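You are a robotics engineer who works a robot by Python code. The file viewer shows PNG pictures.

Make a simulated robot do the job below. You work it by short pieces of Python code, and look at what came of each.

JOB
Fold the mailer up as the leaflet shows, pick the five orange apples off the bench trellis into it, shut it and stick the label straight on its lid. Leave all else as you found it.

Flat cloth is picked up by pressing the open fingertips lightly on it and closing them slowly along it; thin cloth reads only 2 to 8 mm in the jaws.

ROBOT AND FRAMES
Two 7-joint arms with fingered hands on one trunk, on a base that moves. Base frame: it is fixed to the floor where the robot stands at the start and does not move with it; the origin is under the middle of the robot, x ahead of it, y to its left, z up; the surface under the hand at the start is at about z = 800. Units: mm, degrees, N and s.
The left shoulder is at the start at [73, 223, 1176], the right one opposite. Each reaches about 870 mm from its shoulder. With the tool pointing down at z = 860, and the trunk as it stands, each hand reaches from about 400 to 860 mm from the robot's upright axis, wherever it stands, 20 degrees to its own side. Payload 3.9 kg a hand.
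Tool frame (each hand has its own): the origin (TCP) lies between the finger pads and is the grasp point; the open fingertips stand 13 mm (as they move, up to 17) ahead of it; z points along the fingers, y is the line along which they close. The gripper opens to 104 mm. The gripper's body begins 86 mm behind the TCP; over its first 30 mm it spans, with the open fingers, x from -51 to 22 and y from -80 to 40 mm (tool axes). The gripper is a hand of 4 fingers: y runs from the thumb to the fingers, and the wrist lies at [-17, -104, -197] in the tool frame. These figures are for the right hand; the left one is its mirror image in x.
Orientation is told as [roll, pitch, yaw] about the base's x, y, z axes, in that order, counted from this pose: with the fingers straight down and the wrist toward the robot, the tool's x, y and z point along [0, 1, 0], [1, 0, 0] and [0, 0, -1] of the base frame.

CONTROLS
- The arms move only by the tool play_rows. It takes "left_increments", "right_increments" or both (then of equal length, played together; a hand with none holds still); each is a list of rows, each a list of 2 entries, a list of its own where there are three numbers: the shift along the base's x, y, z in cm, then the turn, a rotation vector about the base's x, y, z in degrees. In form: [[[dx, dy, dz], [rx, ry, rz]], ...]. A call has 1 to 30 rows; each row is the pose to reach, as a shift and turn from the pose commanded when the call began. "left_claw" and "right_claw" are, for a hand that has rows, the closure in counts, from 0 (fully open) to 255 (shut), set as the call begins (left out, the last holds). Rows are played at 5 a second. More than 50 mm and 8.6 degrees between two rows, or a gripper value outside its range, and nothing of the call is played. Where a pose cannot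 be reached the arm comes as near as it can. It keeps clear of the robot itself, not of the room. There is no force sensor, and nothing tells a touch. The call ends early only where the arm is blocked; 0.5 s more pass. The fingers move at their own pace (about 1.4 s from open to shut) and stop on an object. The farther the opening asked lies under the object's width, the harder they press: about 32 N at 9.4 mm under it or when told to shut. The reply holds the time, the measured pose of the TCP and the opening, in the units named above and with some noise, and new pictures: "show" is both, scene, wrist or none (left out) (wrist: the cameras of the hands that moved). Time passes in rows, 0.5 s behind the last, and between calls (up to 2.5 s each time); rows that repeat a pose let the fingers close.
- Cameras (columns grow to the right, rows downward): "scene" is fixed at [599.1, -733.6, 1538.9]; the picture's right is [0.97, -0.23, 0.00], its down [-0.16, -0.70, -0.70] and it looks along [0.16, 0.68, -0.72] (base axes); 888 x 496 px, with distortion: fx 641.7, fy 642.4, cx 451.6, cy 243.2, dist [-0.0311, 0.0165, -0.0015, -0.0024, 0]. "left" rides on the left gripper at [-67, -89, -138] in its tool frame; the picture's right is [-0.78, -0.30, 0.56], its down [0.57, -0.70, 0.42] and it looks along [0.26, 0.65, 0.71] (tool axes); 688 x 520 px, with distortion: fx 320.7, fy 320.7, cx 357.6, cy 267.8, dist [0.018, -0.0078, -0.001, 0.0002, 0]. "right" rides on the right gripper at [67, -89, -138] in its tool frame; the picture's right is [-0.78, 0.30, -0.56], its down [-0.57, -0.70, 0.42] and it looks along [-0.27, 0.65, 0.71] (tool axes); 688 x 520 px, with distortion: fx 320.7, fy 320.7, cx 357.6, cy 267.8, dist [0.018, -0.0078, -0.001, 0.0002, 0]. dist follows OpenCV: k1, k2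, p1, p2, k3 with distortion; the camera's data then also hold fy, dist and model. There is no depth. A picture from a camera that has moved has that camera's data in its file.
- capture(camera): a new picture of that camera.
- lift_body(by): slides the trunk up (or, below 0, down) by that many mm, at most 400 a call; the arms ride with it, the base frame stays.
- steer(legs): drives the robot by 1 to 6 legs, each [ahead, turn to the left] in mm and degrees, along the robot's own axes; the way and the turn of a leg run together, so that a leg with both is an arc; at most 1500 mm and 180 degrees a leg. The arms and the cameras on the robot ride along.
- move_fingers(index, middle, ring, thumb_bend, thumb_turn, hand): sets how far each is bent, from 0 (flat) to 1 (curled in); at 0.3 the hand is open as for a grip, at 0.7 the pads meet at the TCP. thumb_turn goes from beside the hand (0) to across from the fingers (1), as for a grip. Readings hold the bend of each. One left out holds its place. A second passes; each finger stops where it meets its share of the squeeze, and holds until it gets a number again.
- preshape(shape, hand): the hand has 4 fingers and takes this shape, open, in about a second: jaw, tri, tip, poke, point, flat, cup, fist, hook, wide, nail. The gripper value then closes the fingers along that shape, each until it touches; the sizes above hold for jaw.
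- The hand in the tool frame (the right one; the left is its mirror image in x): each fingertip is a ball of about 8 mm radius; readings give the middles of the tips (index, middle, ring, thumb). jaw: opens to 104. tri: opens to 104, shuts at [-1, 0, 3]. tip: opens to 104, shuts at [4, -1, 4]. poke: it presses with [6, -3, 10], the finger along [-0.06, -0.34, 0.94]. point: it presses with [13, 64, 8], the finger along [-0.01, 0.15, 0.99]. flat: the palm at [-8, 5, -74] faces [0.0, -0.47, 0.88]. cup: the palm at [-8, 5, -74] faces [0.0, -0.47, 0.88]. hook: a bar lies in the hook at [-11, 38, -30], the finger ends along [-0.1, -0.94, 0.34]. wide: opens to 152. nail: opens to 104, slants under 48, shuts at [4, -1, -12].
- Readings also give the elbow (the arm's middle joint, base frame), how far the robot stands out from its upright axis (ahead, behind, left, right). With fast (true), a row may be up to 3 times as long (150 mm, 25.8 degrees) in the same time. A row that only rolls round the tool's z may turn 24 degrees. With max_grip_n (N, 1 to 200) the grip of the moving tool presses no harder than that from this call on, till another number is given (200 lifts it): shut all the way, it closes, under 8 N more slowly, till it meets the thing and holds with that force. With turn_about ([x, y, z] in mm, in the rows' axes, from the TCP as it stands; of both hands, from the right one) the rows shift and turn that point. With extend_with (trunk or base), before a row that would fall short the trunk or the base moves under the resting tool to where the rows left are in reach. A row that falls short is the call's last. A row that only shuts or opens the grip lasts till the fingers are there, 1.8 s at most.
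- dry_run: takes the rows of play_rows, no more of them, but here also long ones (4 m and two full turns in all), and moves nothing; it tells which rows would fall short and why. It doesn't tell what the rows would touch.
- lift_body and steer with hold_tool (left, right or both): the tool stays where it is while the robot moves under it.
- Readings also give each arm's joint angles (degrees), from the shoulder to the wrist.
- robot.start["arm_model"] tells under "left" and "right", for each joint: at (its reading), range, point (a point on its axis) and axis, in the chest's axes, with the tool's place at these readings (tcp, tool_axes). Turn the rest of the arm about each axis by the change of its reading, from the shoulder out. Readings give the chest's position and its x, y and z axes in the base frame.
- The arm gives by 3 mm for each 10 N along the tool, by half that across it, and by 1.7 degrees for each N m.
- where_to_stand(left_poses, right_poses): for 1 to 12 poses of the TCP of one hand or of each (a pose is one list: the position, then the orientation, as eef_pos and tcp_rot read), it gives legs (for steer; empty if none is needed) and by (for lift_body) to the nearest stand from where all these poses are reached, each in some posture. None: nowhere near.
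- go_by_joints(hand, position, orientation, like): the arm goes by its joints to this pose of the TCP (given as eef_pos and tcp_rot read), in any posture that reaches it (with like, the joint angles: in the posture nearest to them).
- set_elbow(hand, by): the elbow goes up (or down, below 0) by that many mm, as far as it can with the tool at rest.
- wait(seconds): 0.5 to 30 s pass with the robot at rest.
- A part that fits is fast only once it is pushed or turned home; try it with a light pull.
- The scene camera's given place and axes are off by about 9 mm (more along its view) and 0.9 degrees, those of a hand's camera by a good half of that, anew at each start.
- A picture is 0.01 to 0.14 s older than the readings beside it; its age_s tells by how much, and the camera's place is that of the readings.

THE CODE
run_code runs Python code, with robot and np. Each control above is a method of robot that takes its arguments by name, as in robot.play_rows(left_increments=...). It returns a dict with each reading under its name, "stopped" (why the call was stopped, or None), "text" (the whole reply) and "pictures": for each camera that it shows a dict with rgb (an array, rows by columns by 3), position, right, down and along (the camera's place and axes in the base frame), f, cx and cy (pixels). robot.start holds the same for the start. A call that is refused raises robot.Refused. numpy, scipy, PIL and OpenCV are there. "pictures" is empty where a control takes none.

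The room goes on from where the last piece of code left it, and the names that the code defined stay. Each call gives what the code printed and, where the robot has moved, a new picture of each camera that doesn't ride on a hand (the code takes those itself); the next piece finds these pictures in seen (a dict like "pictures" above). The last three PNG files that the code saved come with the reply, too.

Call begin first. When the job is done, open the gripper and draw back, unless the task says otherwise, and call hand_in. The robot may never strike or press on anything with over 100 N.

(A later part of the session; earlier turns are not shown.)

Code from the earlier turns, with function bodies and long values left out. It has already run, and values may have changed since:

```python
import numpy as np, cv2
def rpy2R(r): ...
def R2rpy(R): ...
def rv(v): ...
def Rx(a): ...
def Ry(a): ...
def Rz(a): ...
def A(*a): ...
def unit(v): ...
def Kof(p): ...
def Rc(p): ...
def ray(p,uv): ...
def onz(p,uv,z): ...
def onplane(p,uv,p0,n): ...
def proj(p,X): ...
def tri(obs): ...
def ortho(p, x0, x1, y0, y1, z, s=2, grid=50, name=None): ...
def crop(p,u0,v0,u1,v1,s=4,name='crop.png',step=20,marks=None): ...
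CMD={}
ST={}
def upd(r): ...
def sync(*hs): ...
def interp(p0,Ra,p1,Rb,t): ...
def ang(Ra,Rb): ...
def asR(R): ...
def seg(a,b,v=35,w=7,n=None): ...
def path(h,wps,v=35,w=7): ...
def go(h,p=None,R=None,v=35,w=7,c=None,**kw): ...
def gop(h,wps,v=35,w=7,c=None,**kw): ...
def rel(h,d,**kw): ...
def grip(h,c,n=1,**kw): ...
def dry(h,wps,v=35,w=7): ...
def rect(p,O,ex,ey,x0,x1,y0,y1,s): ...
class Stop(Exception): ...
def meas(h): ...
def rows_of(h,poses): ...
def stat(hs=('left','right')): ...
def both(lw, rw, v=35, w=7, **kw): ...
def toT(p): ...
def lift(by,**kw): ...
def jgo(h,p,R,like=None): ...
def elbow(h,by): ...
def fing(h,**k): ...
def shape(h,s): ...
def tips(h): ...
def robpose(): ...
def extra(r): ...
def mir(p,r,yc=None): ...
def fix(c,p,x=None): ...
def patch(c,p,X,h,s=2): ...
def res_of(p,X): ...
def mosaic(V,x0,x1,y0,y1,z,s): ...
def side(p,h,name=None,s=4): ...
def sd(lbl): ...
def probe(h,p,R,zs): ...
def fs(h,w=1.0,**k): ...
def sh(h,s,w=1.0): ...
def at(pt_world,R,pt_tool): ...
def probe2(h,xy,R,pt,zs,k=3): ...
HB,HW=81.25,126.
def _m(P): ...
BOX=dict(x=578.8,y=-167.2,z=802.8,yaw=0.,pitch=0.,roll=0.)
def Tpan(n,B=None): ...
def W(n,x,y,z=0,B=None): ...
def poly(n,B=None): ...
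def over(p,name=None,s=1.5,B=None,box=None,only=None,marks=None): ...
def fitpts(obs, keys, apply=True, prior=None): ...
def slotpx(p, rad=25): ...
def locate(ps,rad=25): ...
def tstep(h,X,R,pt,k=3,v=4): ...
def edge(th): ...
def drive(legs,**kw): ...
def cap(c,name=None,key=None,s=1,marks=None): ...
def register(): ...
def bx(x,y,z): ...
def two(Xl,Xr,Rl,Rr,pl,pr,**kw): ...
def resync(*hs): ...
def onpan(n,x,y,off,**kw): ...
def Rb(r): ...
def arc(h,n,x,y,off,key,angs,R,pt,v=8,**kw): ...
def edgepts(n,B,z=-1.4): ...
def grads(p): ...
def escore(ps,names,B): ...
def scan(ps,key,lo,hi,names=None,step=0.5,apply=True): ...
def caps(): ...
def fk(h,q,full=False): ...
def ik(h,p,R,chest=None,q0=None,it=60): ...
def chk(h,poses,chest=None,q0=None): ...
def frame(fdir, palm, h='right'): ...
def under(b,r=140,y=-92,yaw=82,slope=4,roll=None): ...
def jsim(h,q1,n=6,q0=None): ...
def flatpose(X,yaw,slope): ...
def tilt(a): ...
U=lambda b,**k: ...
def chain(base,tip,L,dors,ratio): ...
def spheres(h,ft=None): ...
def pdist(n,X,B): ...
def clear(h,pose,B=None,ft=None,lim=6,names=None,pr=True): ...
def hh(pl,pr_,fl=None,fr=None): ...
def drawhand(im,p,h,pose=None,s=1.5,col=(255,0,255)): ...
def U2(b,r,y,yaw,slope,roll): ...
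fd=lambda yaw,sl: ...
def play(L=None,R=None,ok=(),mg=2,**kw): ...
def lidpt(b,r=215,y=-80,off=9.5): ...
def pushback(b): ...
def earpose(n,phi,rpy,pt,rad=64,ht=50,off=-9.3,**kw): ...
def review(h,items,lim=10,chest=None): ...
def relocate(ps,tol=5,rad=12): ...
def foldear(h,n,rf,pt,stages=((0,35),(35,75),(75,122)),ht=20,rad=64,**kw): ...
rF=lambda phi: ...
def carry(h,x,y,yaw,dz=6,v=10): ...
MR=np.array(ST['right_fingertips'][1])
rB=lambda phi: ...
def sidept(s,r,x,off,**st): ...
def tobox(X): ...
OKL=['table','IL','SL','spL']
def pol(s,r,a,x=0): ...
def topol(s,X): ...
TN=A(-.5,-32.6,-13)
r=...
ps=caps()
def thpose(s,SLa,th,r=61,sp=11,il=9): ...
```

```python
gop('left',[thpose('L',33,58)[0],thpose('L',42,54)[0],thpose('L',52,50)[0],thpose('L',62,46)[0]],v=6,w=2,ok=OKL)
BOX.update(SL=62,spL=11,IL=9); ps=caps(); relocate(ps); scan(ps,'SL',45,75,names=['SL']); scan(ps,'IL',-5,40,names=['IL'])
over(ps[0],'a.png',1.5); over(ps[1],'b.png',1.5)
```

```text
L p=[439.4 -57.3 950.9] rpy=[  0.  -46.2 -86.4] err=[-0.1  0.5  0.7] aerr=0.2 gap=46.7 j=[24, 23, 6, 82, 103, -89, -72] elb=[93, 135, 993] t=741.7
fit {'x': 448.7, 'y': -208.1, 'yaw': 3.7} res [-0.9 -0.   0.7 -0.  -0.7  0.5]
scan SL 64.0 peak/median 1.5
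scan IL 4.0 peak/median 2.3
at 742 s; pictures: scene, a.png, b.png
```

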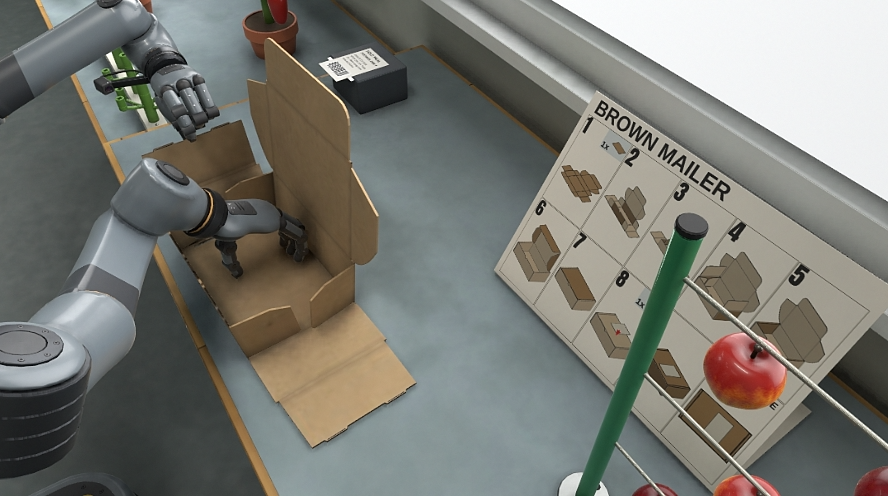

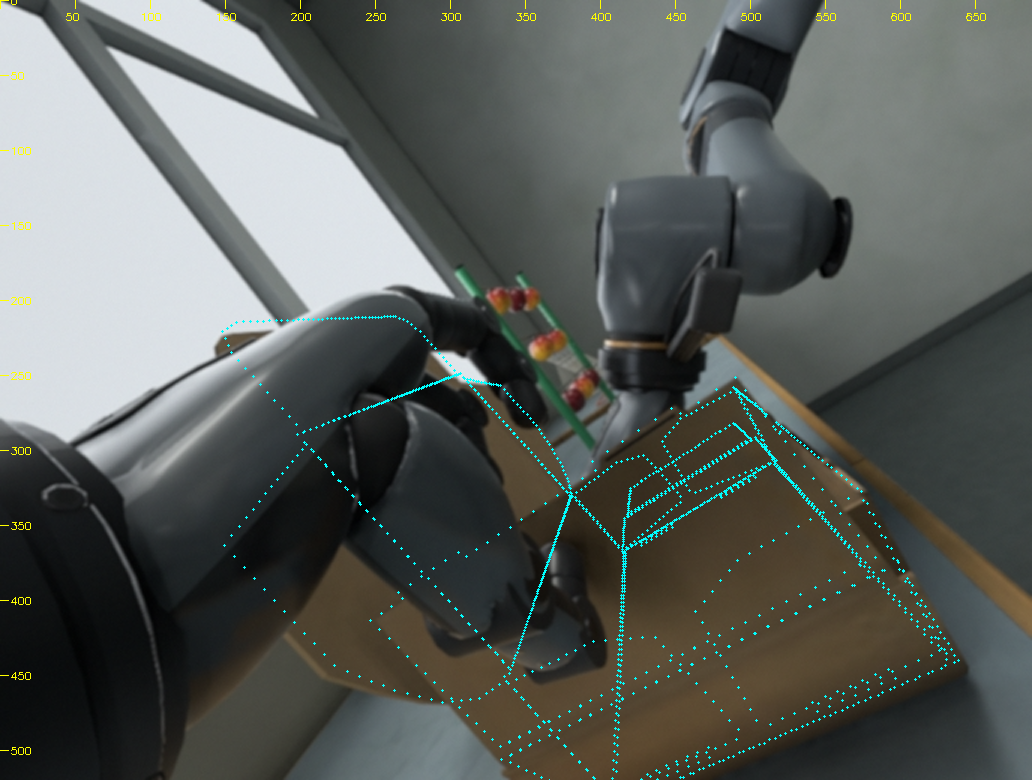

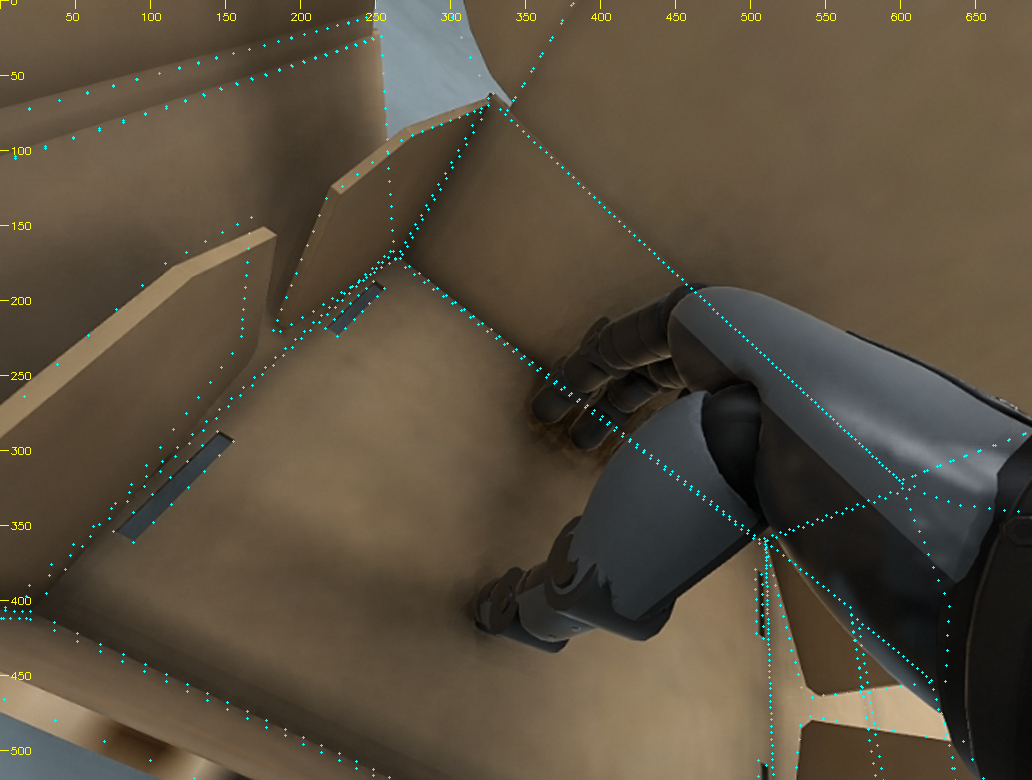

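```python
gop('left',[thpose('L',a,th)[0] for a,th in ((70,43),(78,40),(86,38),(90,36))],v=6,w=2,ok=OKL)
BOX.update(SL=88,spL=11,IL=9,eFL=88,eBL=88); ps=caps(); relocate(ps); scan(ps,'SL',70,100,names=['SL']); scan(ps,'IL',-5,40,names=['IL']); scan(ps,'B',75,95,names=['lid','tuck','wL','wR']); scan(ps,'F',72,95,names=['F'])
over(ps[0],'a.png',1.5); over(ps[1],'b.png',1.5)
```

```text
L p=[ 443.1 -127.8  954.4] rpy=[ -0.2 -35.9 -86.4] err=[-0.9  1.5 -0.9] aerr=0.3 gap=47.2 j=[26, 21, -4, 90, 92, -82, -62] elb=[104, 117, 994] t=744.8
fit {'x': 448.9, 'y': -208.4, 'yaw': 3.7} res [ 0.1  0.1  0.1  0.1 -0.8  0.1]
scan SL 94.0 peak/median 1.7
scan IL 1.0 peak/median 2.6
scan B 84.0 peak/median 3.6
scan F 81.5 peak/median 2.5
at 745 s; pictures: scene, a.png, b.png
```

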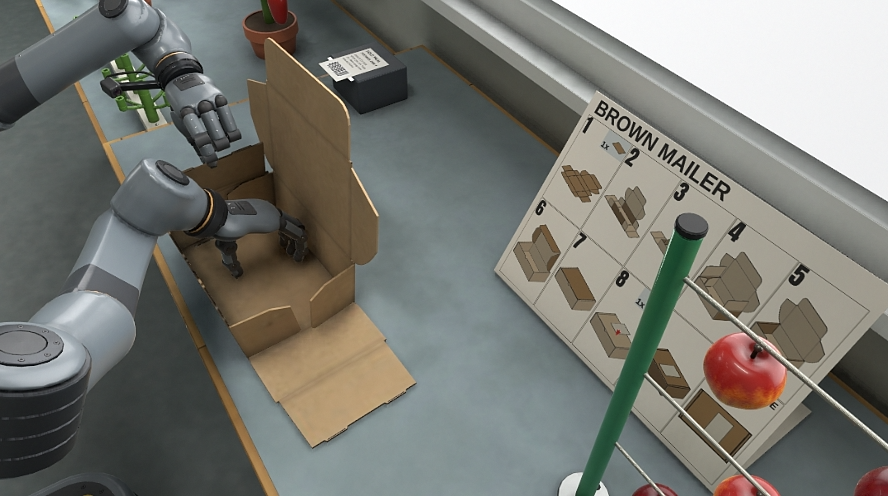

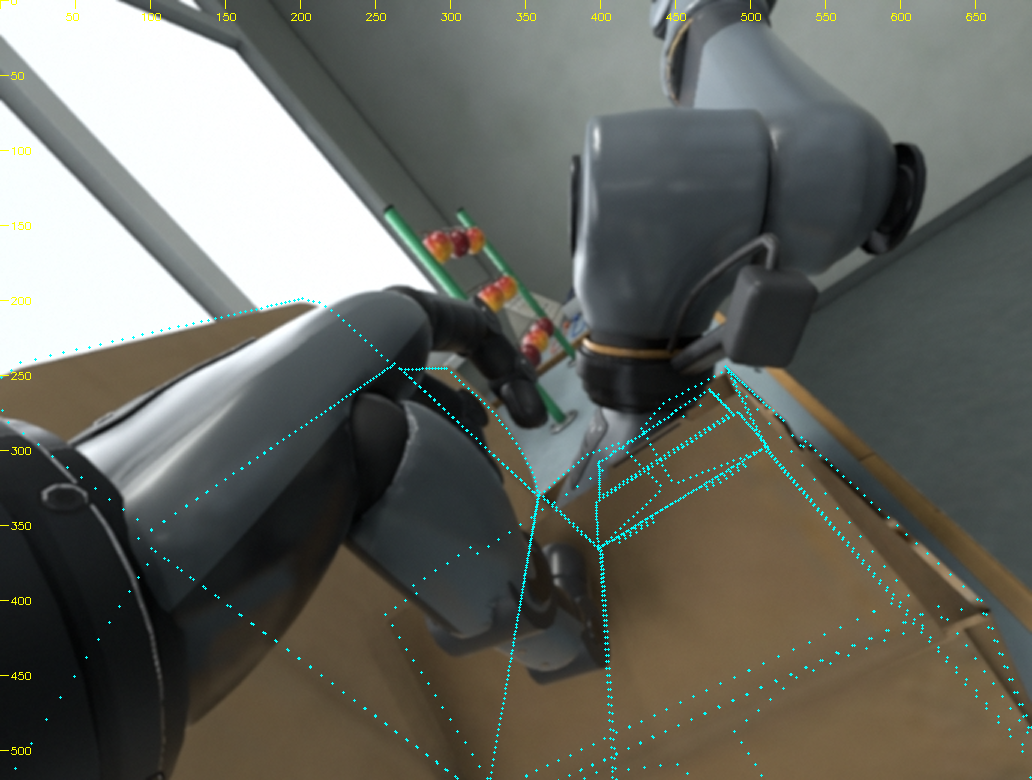

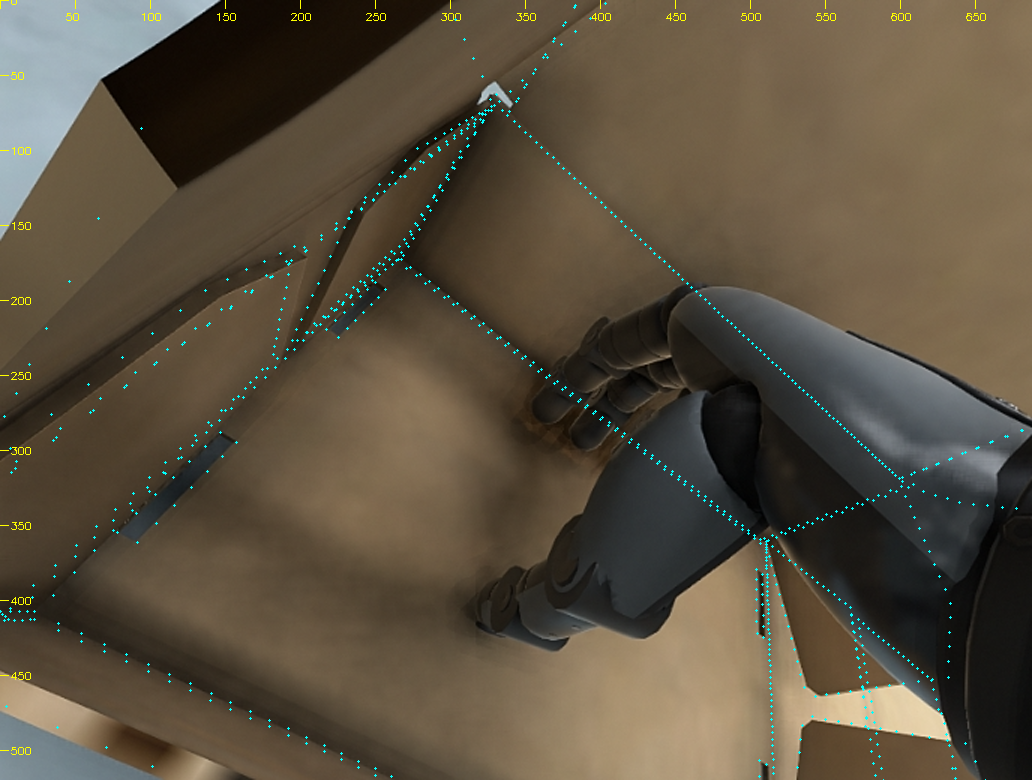

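```python
gop('left',[thpose('L',a,th)[0] for a,th in ((82,38),(74,40),(66,42),(58,44),(50,44))],v=10,w=3,ok=OKL,quiet=True)
rel('left',Rz(BOX['yaw'])@A(0,45,20),v=15,ok=OKL)
BOX.update(SL=66,spL=2,IL=2); upd(robot.wait(seconds=1)); ps=caps(); relocate(ps); scan(ps,'SL',50,90,names=['SL','IL']);  scan(ps,'IL',-5,20,names=['IL']); scan(ps,'eFL',75,100); scan(ps,'eBL',75,100)
over(ps[0],'a.png',1.5); over(ps[1],'b.png',1.5)
```

```text
L p=[433.5  15.4 954.4] rpy=[  0.3 -44.  -86.5] err=[-1.5  2.4  0.1] aerr=0.2 gap=47.4 j=[24, 28, 10, 78, 106, -96, -74] elb=[89, 163, 1006] t=749.6
fit {'x': 448.8, 'y': -208.2, 'yaw': 3.8} res [-0.4  0.4  0.4 -0.1 -0.8  0.2]
scan SL 55.5 peak/median 1.9
scan IL 3.5 peak/median 1.1
scan eFL 85.0 peak/median 1.6
scan eBL 84.5 peak/median 1.5
at 751 s; pictures: scene, a.png, b.png
```

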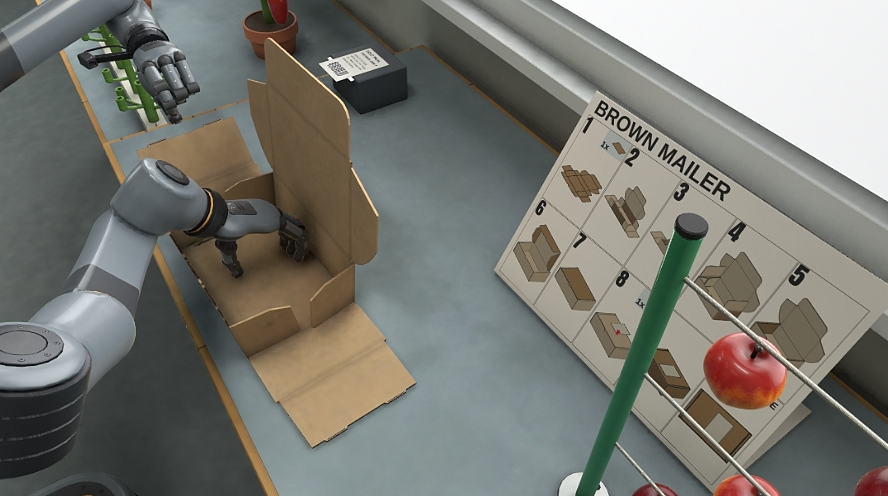

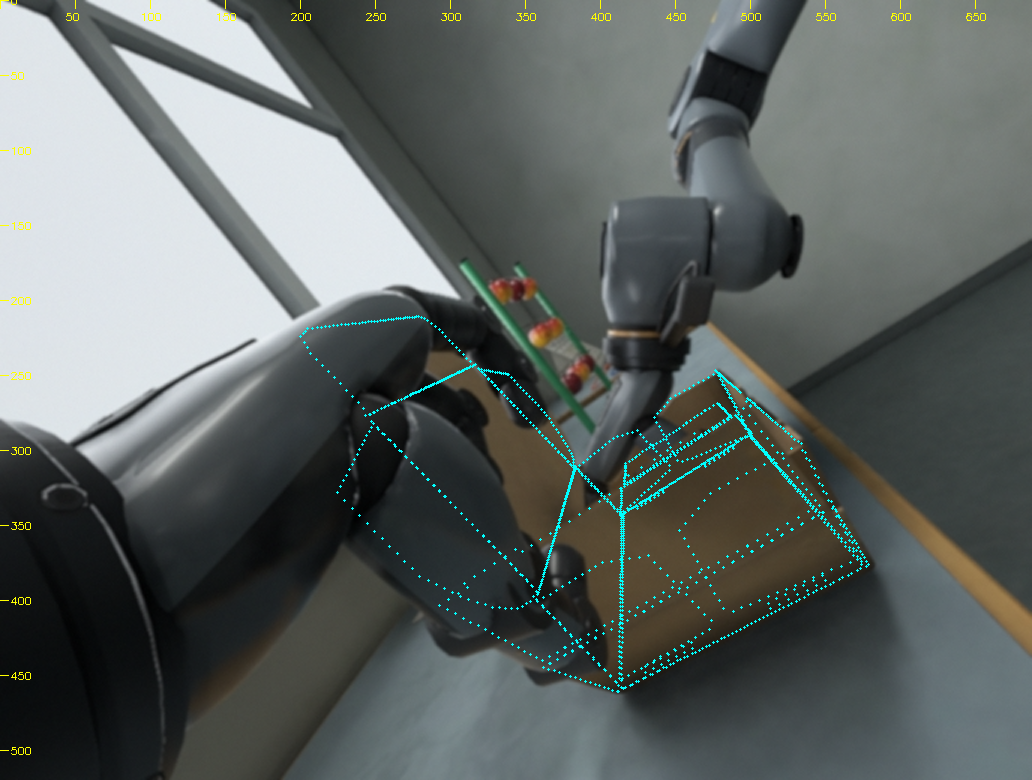

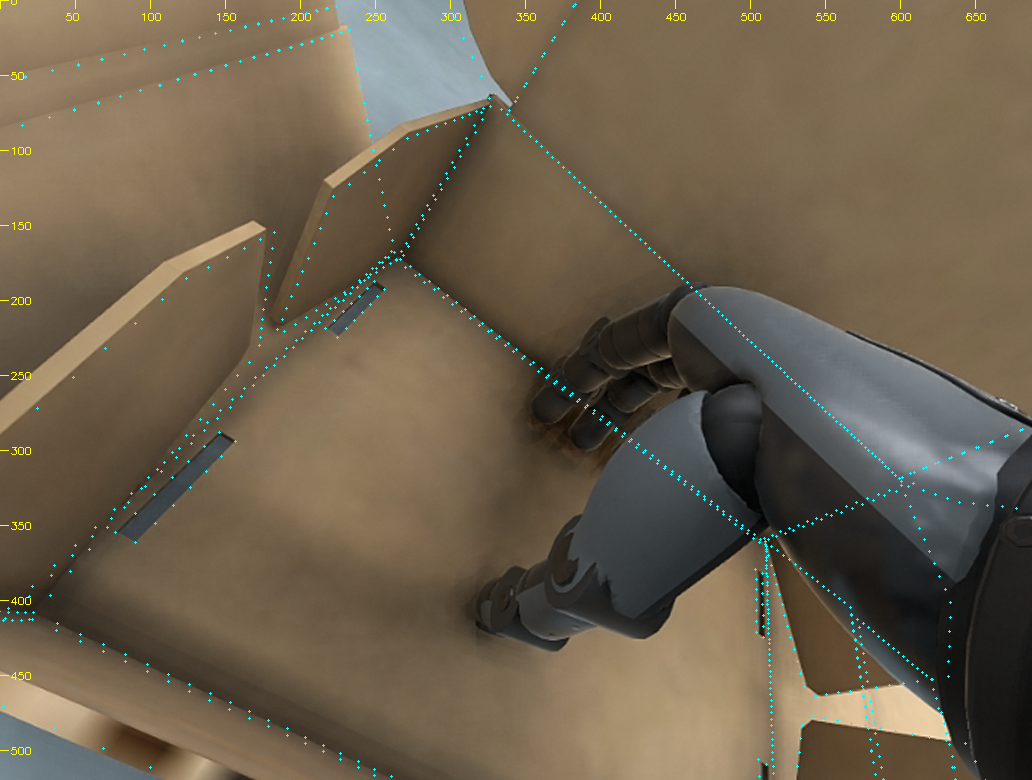

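```python
BOX.update(SL=55.5,spL=2,IL=2)
go('left',A(400,40,1040),Rb([0,-15,-50]),v=25)
sh('left','flat',1.2); sh('left','jaw',1.2); grip('left',90,n=4)
rel('right',[0,0,12],v=3,ok='all',quiet=True)
rel('right',Rz(BOX['yaw'])@A(-15,-20,100),v=20,ok=['base']); grip('right',120,n=3)
ps=caps(); relocate(ps); scan(ps,'F',72,95,names=['F']); scan(ps,'B',75,95,names=['lid','tuck','wL','wR'])
g=W('F',-HB-52,-45,-1.4); Rg=Rb([0,-(90-BOX['F']),0])
print(g); review('right',[((g+A(0,0,50),Rg),{}),((g,Rg),{})])
over(ps[0],'a.png',1.5); over(ps[1],'b.png',1.5)
```

```text
L p=[ 399.3   41.1 1039.6] rpy=[  0.  -15.1 -46.1] err=[-0.7  1.1 -0.4] aerr=0.2 gap=47.4 j=[9, 41, 7, 127, 69, -78, -14] elb=[19, 224, 1016] t=752.5
flat [0.0, 0.0, 0.0, 0.33, 0.0] [[-17.0, 96.9, -24.7], [11.3, 105.6, -18.6], [38.9, 97.2, -24.3], [-42.4, 55.9, -46.6]]
jaw [0.31, 0.3, 0.3, 0.3, 0.98] [[-11.6, 58.6, 2.0], [10.5, 59.9, 4.3], [33.9, 58.9, 0.0], [-0.2, -59.9, 0.4]]
  L p=[ 399.5   41.2 1039.6] rpy=[ -0.  -15.2 -46.3] err=[-0.5  1.2 -0.4] aerr=0.2 gap=67.4 j=[9, 41, 7, 127, 69, -78, -14] elb=[19, 224, 1016] t=758.3
  R p=[ 444.3 -206.7  921.7] rpy=[-0.  -2.1  4.6] err=[-1.5 -1.9  0.3] aerr=0.1 gap=65.1 j=[64, 45, -81, 110, 30, -70, 86] elb=[197, -551, 1155] t=761.3
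  R p=[ 444.1 -206.4  921.6] rpy=[ 0.  -2.1  4.7] err=[-1.7 -1.6  0.2] aerr=0.1 gap=54.3 j=[64, 45, -81, 110, 30, -70, 86] elb=[197, -551, 1155] t=762.3
fit {'x': 447.6, 'y': -206.1, 'yaw': 4.0} res [-1.4  0.5 -0.7 -0.5  0.5  0.1 -0.   1.2]
scan F 85.0 peak/median 2.3
scan B 83.5 peak/median 2.8
[ 365.  -257.   853.4]
{}  | L.idx3-R.cam=234 | q [ 48  56 -78 128  14 -75  89] 
{}  | L.idx3-R.cam=240 | q [ 40  51 -76 121   7 -72  86]
at 762 s; pictures: scene, a.png, b.png
```

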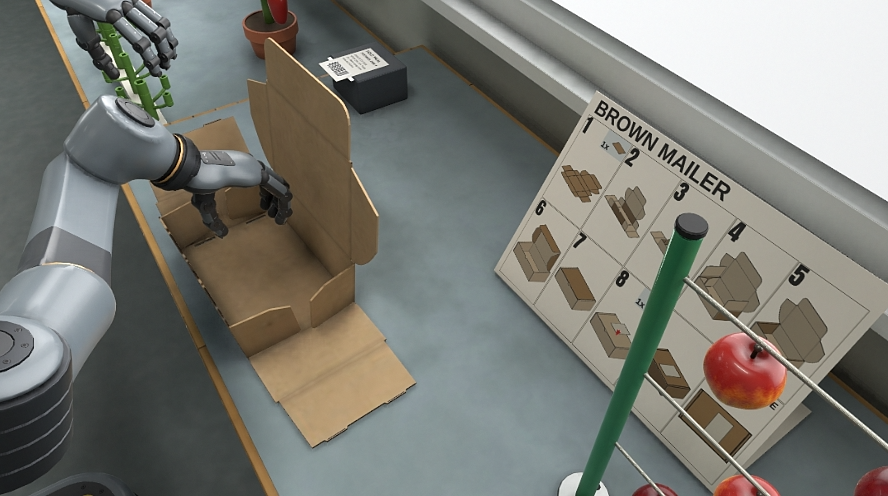

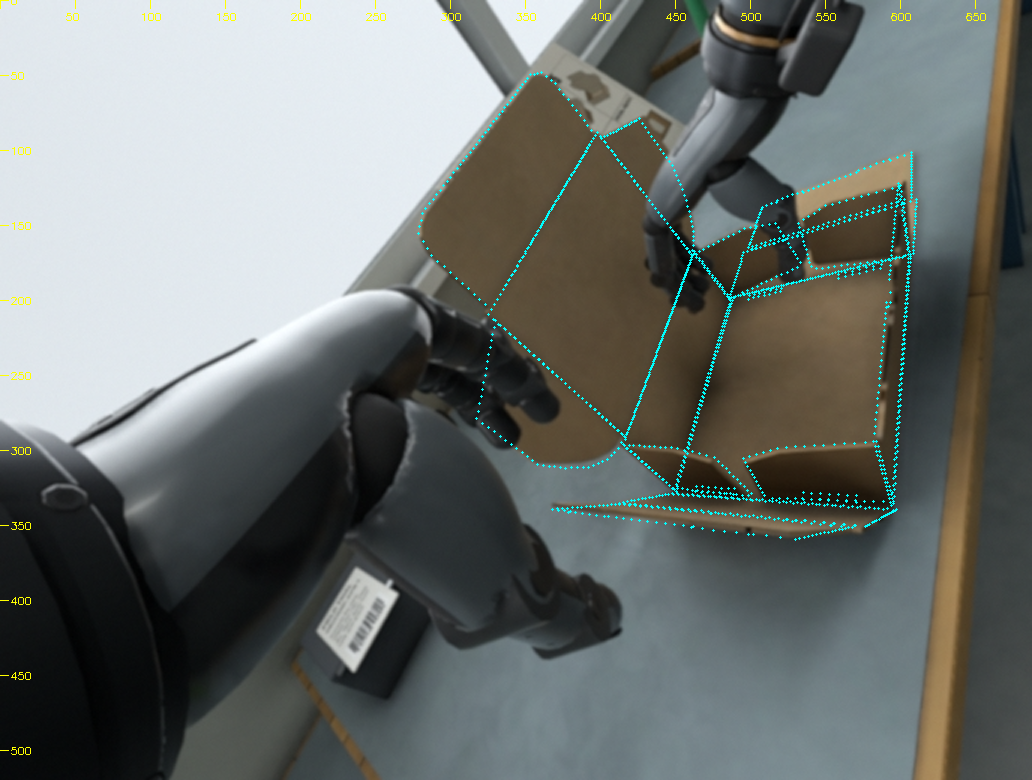

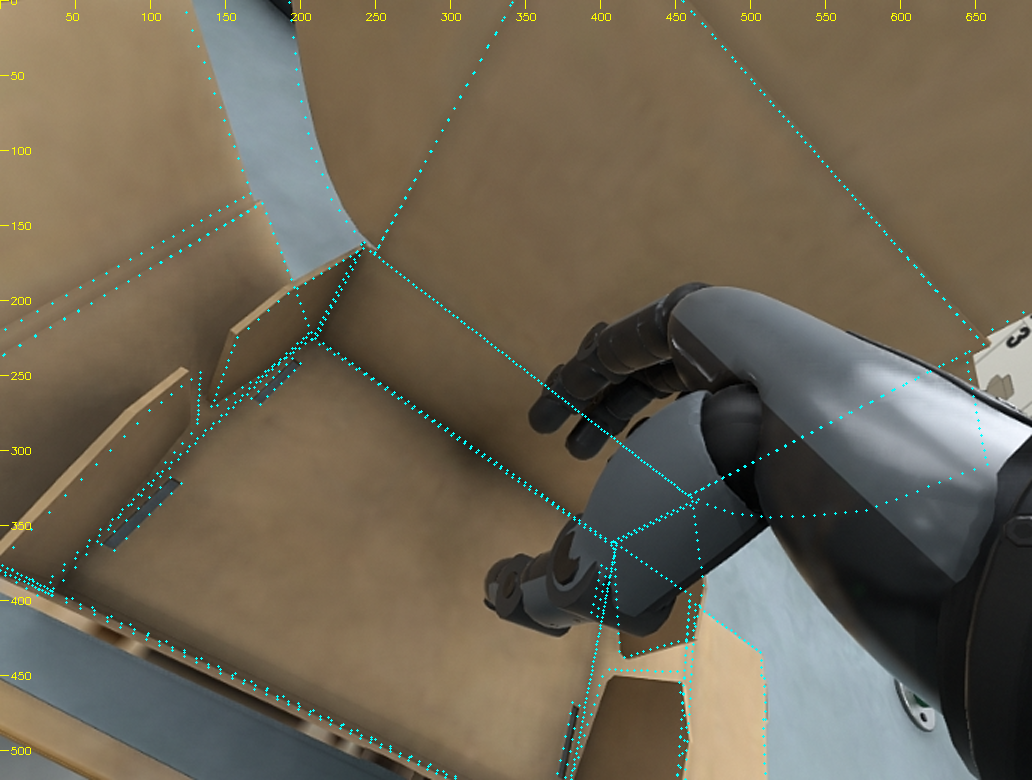

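```python
BOX['F']=82.5
def fpose(F,y=-45,ht=52): return onpan('F',-HB-ht,y,0,F=F),Rb([0,-(90-F),0])
g,Rg=fpose(82.5)
gop('right',[(g+A(0,0,62),Rg),(g,Rg)],v=20)
grip('right',255,n=2,max_grip_n=35,ok='all')
gop('right',[fpose(F) for F in (85,88,91,93.5,93.5,91)],v=4,w=2,ok='all'); BOX['F']=91
carry('right',443,-186,-3.0)
grip('right',120,n=2,max_grip_n=200,ok='all'); rel('right',[0,0,65],v=15,ok=['F'])
ps=caps(); locate(ps); scan(ps,'F',78,95,names=['F','eFL','eFR']); scan(ps,'B',75,95,names=['lid','tuck','wL','wR'])
over(ps[0],'a.png',1.5); over(ps[1],'b.png',1.5)
```

```text
R p=[ 361.6 -256.8  853.1] rpy=[-0.2 -7.4  3.9] err=[-1.2  0.3 -0. ] aerr=0.3 gap=54.7 j=[51, 55, -90, 122, 5, -70, 98] elb=[141, -606, 1127] t=764.5
  R p=[ 361.4 -257.1  853.5] rpy=[-0.2 -7.4  3.8] err=[-1.4  0.1  0.4] aerr=0.3 gap=0.0 j=[51, 55, -90, 122, 5, -70, 98] elb=[141, -606, 1127] t=767.6
  R p=[ 371.  -256.8  853.2] rpy=[0.2 1.2 4.2] err=[ 0.6 -0.1 -0.4] aerr=0.3 gap=0.0 j=[54, 54, -86, 120, 20, -68, 91] elb=[152, -598, 1137] t=770.3
  R p=[ 359.5 -226.4  854.3] rpy=[ 0.1  0.7 -3.1] err=[-0.7  0.3  0.7] aerr=0.3 gap=0.0 j=[54, 47, -87, 119, 19, -78, 99] elb=[165, -569, 1119] t=772.3
  R p=[ 359.2 -226.3  854.3] rpy=[ 0.1  0.8 -3.1] err=[-1.   0.4  0.7] aerr=0.2 gap=54.1 j=[54, 47, -87, 119, 20, -78, 99] elb=[165, -569, 1119] t=774.3
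  R p=[ 359.  -227.9  919.7] rpy=[ 0.1  0.8 -3.1] err=[-1.2 -1.2  1.1] aerr=0.2 gap=54.0 j=[59, 50, -81, 126, 28, -84, 97] elb=[169, -577, 1147] t=775.7
fit {'x': 441.3, 'y': -188.3, 'yaw': -4.6} res [-4.4 -6.3  2.2  0.2 -5.4  1.2]
fit {'x': 445.7, 'y': -190.1, 'yaw': -4.9} res [-0.  -0.2 -0.  -0.1]
scan F 88.0 peak/median 1.5
scan B 84.0 peak/median 2.2
at 776 s; pictures: scene, a.png, b.png
```

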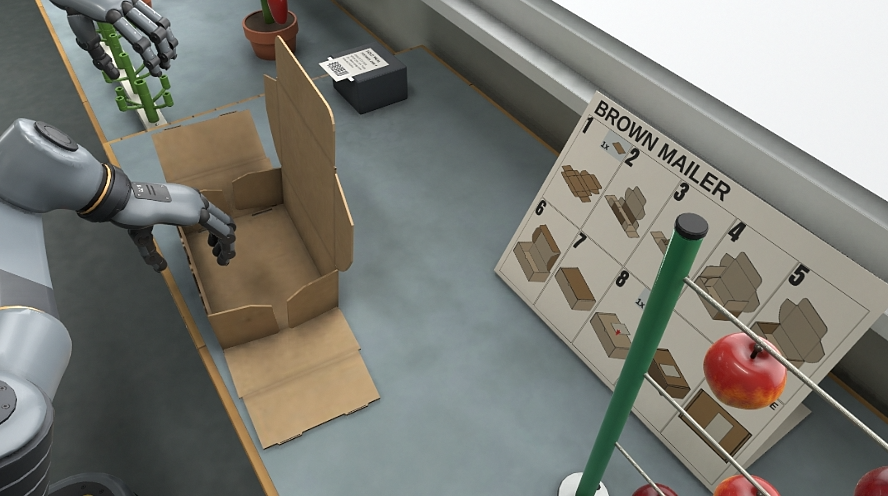

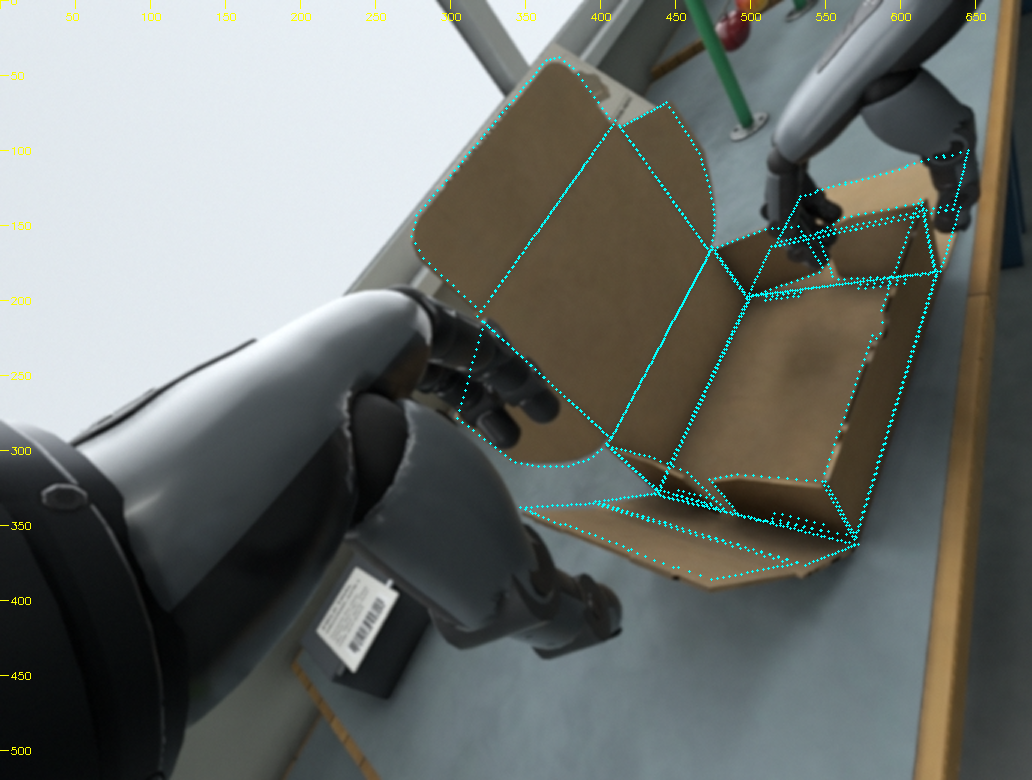

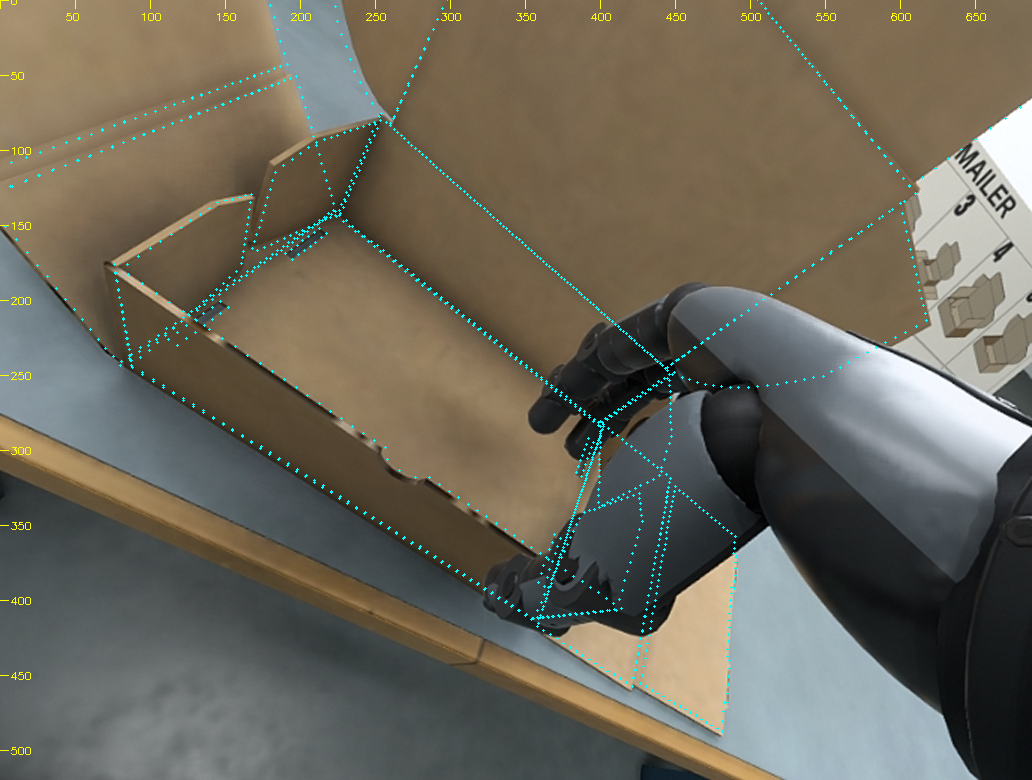

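```python
print(MR, ST['left_fingertips'])
TNR=TN*A(-1,1,1); RNR=Rb([0,-8,90])
w1=(A(380,-350,950),Rb([0,-8,35])); w2=at(bx(0,-304,890),RNR,TNR)
chk('right',[w1,w2,at(pol('R',162,9),Rb([0,-48,90]),TNR),at(pol('R',158,16),Rb([0,-58,90]),TNR)])
gop('right',[w1,w2],v=25)
sh('right','flat',1.2); sh('right','nail',1.2); grip('right',140,n=6); print(ST['right_bend'],ST['right_fingertips'])
ML=np.array(ST['left_fingertips'][1]); Rh=Rb([0,-2,0])
h1=at(bx(45,18,985),Rh,ML); h2=at(bx(52,18,830),Rh,ML)
review('left',[(h1,{}),(h2,{})],lim=15)
gop('left',[(A(420,-90,1020),Rb([0,-5,-15])),h1,h2],v=25)
ps=caps(); relocate(ps); over(ps[0],'a.png',1.5); over(ps[1],'b.png',1.5)
```

```text
[-11.5  40.6   3.5] [[-10.7, 41.6, 4.2], [10.5, 42.1, 4.0], [32.7, 41.7, 0.2], [0.2, -42.7, 2.8]]
  r p=[ 380 -350  950] q=[ 53  86 -79 133  30 -34  60] e=0/0 elb=[  56 -682 1236] wrist=[ 275 -430 1130]
  r p=[ 423 -459  882] q=[ 38  64 -41  86 116 -68 -73] e=0/0 elb=[  90 -649 1139] wrist=[ 429 -591 1062]
  r p=[ 425 -444  842] q=[  33   34   -5   41  118  -99 -102] e=0/0 elb=[ 121 -556 1045] wrist=[ 423 -660  896]
  r p=[ 425 -439  866] q=[  38   31    3   31  118 -106 -104] e=0/0 elb=[ 139 -544 1053] wrist=[ 423 -661  882]
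  R p=[ 422.7 -459.4  881.6] rpy=[-0.1 -8.2 85.3] err=[-0.6 -0.3 -0.1] aerr=0.3 gap=54.0 j=[60, 72, -74, 84, 138, -57, -84] elb=[117, -649, 1212] t=779.1
flat [0.0, 0.0, 0.02, 0.7, 0.01] [[17.4, 95.5, -24.1], [-11.2, 106.2, -18.9], [-37.2, 94.0, -19.2], [41.8, 55.7, -45.7]]
nail [0.32, 0.93, 0.95, 0.3, 0.98] [[12.2, 57.5, 2.6], [-10.5, -2.2, -45.2], [-29.4, -7.1, -54.5], [-0.1, -59.7, 1.4]]
  R p=[ 422.3 -459.2  880.8] rpy=[-0.1 -8.  85.2] err=[-1.  -0.2 -0.9] aerr=0.1 gap=46.8 j=[60, 72, -74, 84, 138, -57, -84] elb=[113, -648, 1213] t=785.7
[0.62, 0.93, 0.95, 0.4, 1.0] [[10.4, 30.2, -11.2], [-11.6, -4.1, -45.9], [-29.4, -7.1, -54.5], [0.4, -31.9, -12.5]]
{}  | L.idx3-R.idx1=215 | q [ 46  32 -51 111  23 -89  63] 
{} B:mid1=11 lid:mid1=13 | L.cam-R.idx1=157 | q [ 39  29 -63  95  11 -70  69] 
  L p=[ 456.1 -183.7  831.2] rpy=[-0.1 -1.9 -4.9] err=[-0.  -0.2 -1.3] aerr=0.1 gap=67.4 j=[28, 18, -50, 93, 2, -72, 55] elb=[104, 89, 987] t=790.4
slots 1
at 790 s; pictures: scene, a.png, b.png
```

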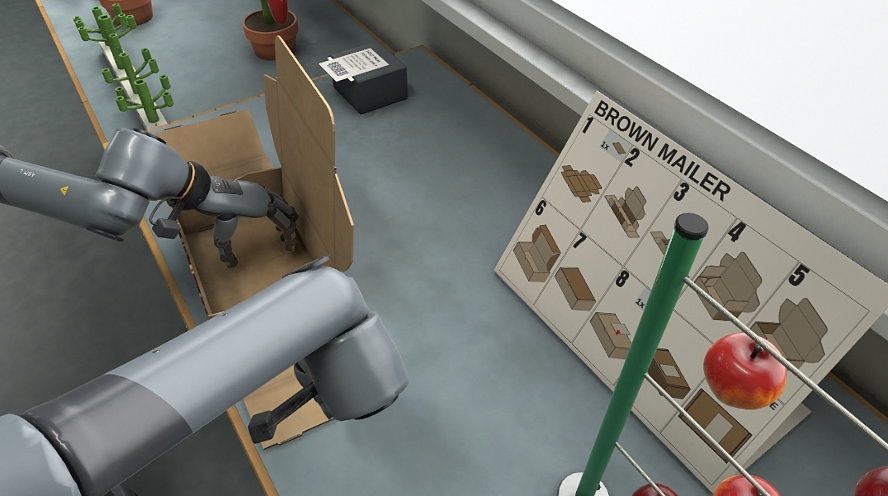

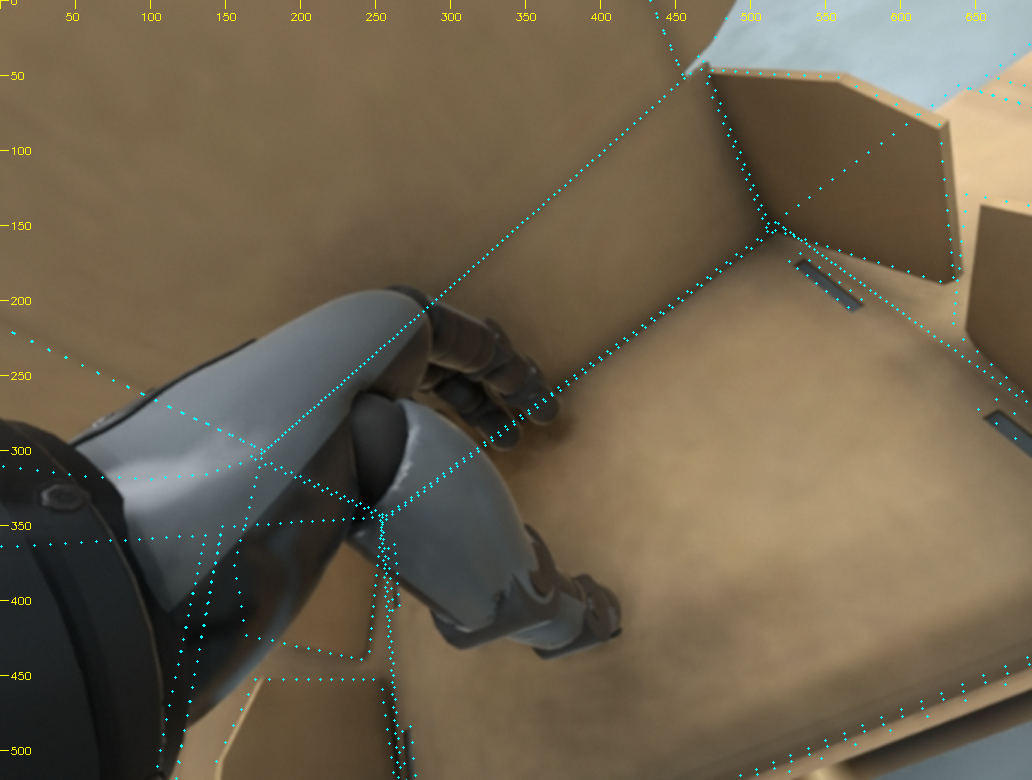

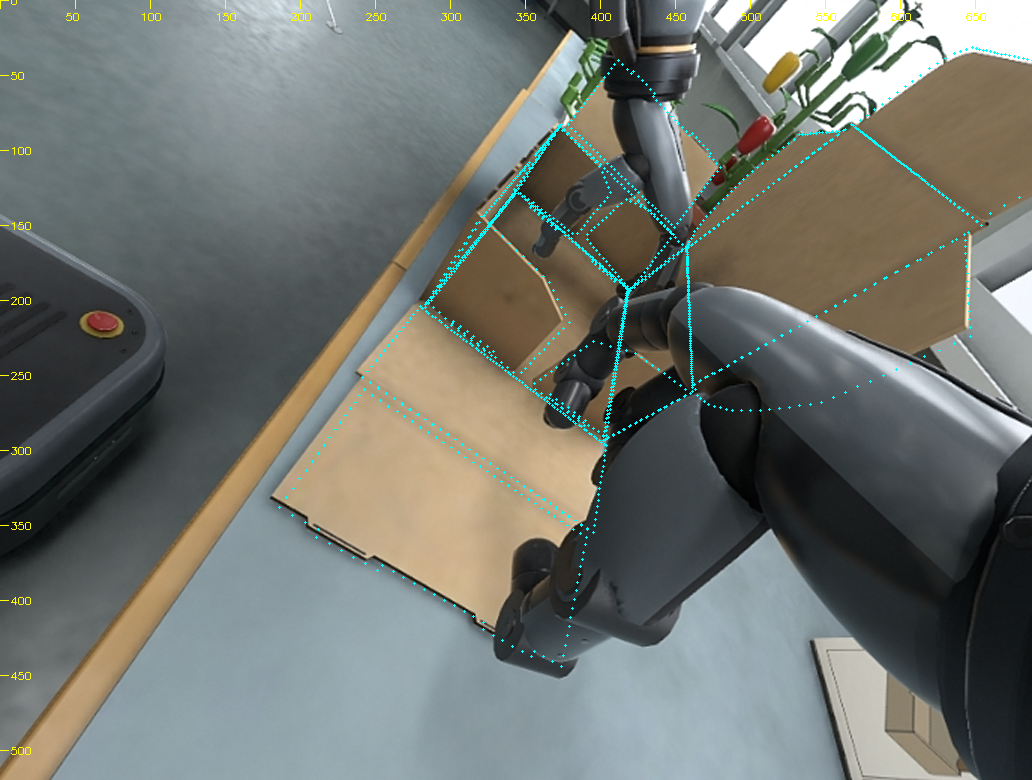

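```python
fitpts([(ps[1],'IR',(-76,-287.2),(181,330.5)),(ps[1],'SR',(-83,-204),(238,248.5))]+slotpx(ps[0],12),['x','y','yaw'])
lift(-50,hold_tool='both'); resync()
Rh=Rb([0,-2,0]); RNR=Rb([0,-8,90]); TNR=A(.4,-32.2,-12.7)
go('left',*at(bx(52,18,814),Rh,ML),v=8,ok=['base'],quiet=True)
go('left',*at(bx(52,18,803.5),Rh,ML),v=2,ok=['base'])
OKR=['table','IR','SR','spR']
go('right',*at(bx(0,-304,830),RNR,TNR),v=20,quiet=True); upd(robot.wait(seconds=.5)); resync('right')
for z in (812,809,807.5,806):
    go('right',*at(bx(0,-304,z),RNR,TNR),v=5,quiet=True,ok=OKR); upd(robot.wait(seconds=.5)); print(z,meas('right')[0]-CMD['right'][0],tobox(tips('right')[3]),ST['right_fingertips'][3])
ps=caps(); over(ps[1],'b.png',1.5)
```

```text
fit {'x': 444.0, 'y': -188.8, 'yaw': -5.5} res [-0.4  1.1  0.4 -1.8 -0.3 -0.2]
resync left [0.5 0.6 0.2]
resync right [-1.  -0.5 -0.8]
  L p=[ 454.7 -183.   814. ] rpy=[-0.4 -1.2 -5.6] err=[ 0.2 -0.7  8. ] aerr=0.9 gap=66.7 j=[30, 19, -48, 97, 6, -76, 53] elb=[111, 90, 940] t=794.5
resync right [-0.8  0.2  0.3]
812 [-0.4 -1.  -0.9] [  -0.3 -304.7  811. ] [0.4, -31.9, -12.5]
809 [-0.4 -0.7 -0.7] [  -0.3 -304.4  808.2] [0.4, -31.9, -12.5]
807.5 [-0.3 -0.4  0.3] [  -0.8 -304.6  808.7] [0.9, -32.2, -13.5]
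806 [ 0.4 -1.   2.9] [   0.4 -304.9  809.1] [0.5, -32.1, -12.8]
at 802 s; pictures: scene, b.png
```

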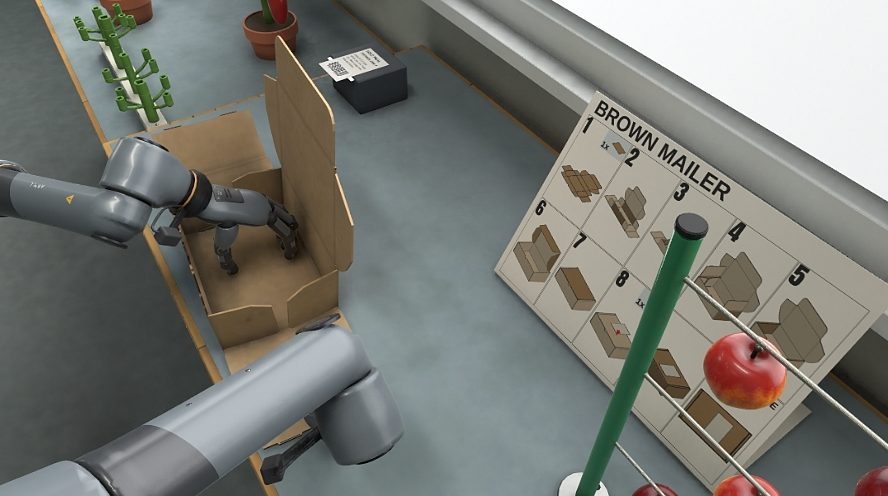

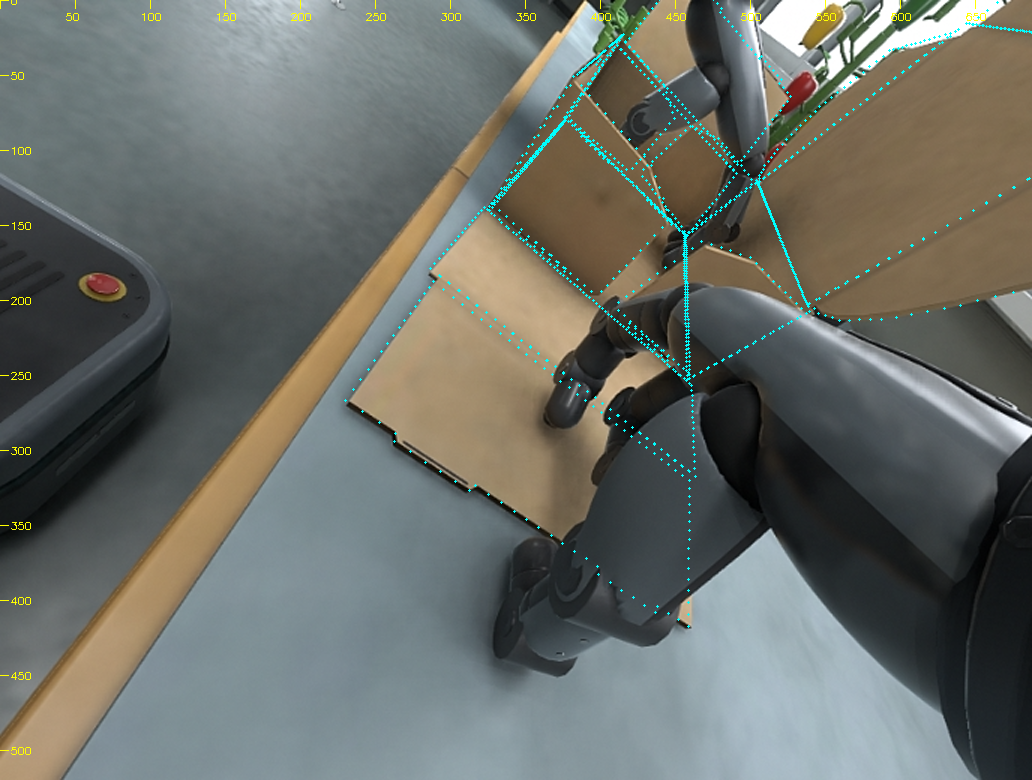

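```python
go('right',*at(bx(0,-302,807.5),RNR,TNR),v=3,quiet=True,ok=OKR)
y=291.
go('right',*at(bx(0,-y,807.5),RNR,TNR),v=3,quiet=True,ok=OKR)
for i in range(5):
    e=-tobox(tips('right')[3])[1]-y; print(y,e)
    if e>4.3: break
    y-=1.5; go('right',*at(bx(0,-y,807.5),RNR,TNR),v=3,quiet=True,ok=OKR)
r=y-126+.1
for a,th in ((4,8),(7,8),(9,12),(9,18),(9,24),(9,30),(9,36),(9,42),(9,48)):
    go('right',*at(pol('R',r,a),Rb([0,-th,90]),TNR),v=4,w=3,quiet=True,ok=OKR)
    m=topol('R',tips('right')[3]); e=m[1]-r; print(a,th,round(r,1),m,ST['right_fingertips'][3])
    r+=np.clip((e-4.5)*0.6,-1.5,0.5)
stat(); ps=caps(); BOX.update(SR=7,spR=2,IR=2); over(ps[1],'b.png',1.5)
```

```text
291.0 5.257227140252667
4 8 165.1 [  0.9 168.7   3.6] [0.1, -33.3, -11.9]
7 8 164.6 [ -0.4 168.8   6.6] [1.4, -31.7, -13.4]
9 12 164.4 [ -0.6 170.1   8.6] [0.5, -32.6, -13.0]
9 18 164.9 [  0.4 168.9   8.8] [0.5, -32.6, -13.0]
9 24 164.6 [  0.9 170.7   8.9] [1.2, -31.2, -13.1]
9 30 165.1 [ -0.8 171.    8.8] [0.5, -32.4, -13.0]
9 36 165.6 [ -0.7 170.3   8.9] [-0.1, -32.1, -12.9]
9 42 165.7 [ -1.5 170.4   8.8] [1.2, -32.1, -13.0]
9 48 165.8 [  0.5 168.8   8.9] [0.4, -32.0, -13.1]
  L p=[ 454.6 -183.   816.1] rpy=[-0.1 -1.  -5.9] err=[ 0.1 -0.8 10.1] aerr=1.1 gap=65.6 j=[30, 19, -48, 97, 6, -77, 53] elb=[110, 91, 940] t=811.9
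  R p=[ 420.2 -449.2  842.5] rpy=[  0.  -47.6  84.4] err=[ 0.3 -2.8 -0.5] aerr=0.4 gap=45.8 j=[35, 54, -35, 54, 152, -86, -103] elb=[104, -617, 1044] t=811.9
at 812 s; pictures: scene, b.png
```

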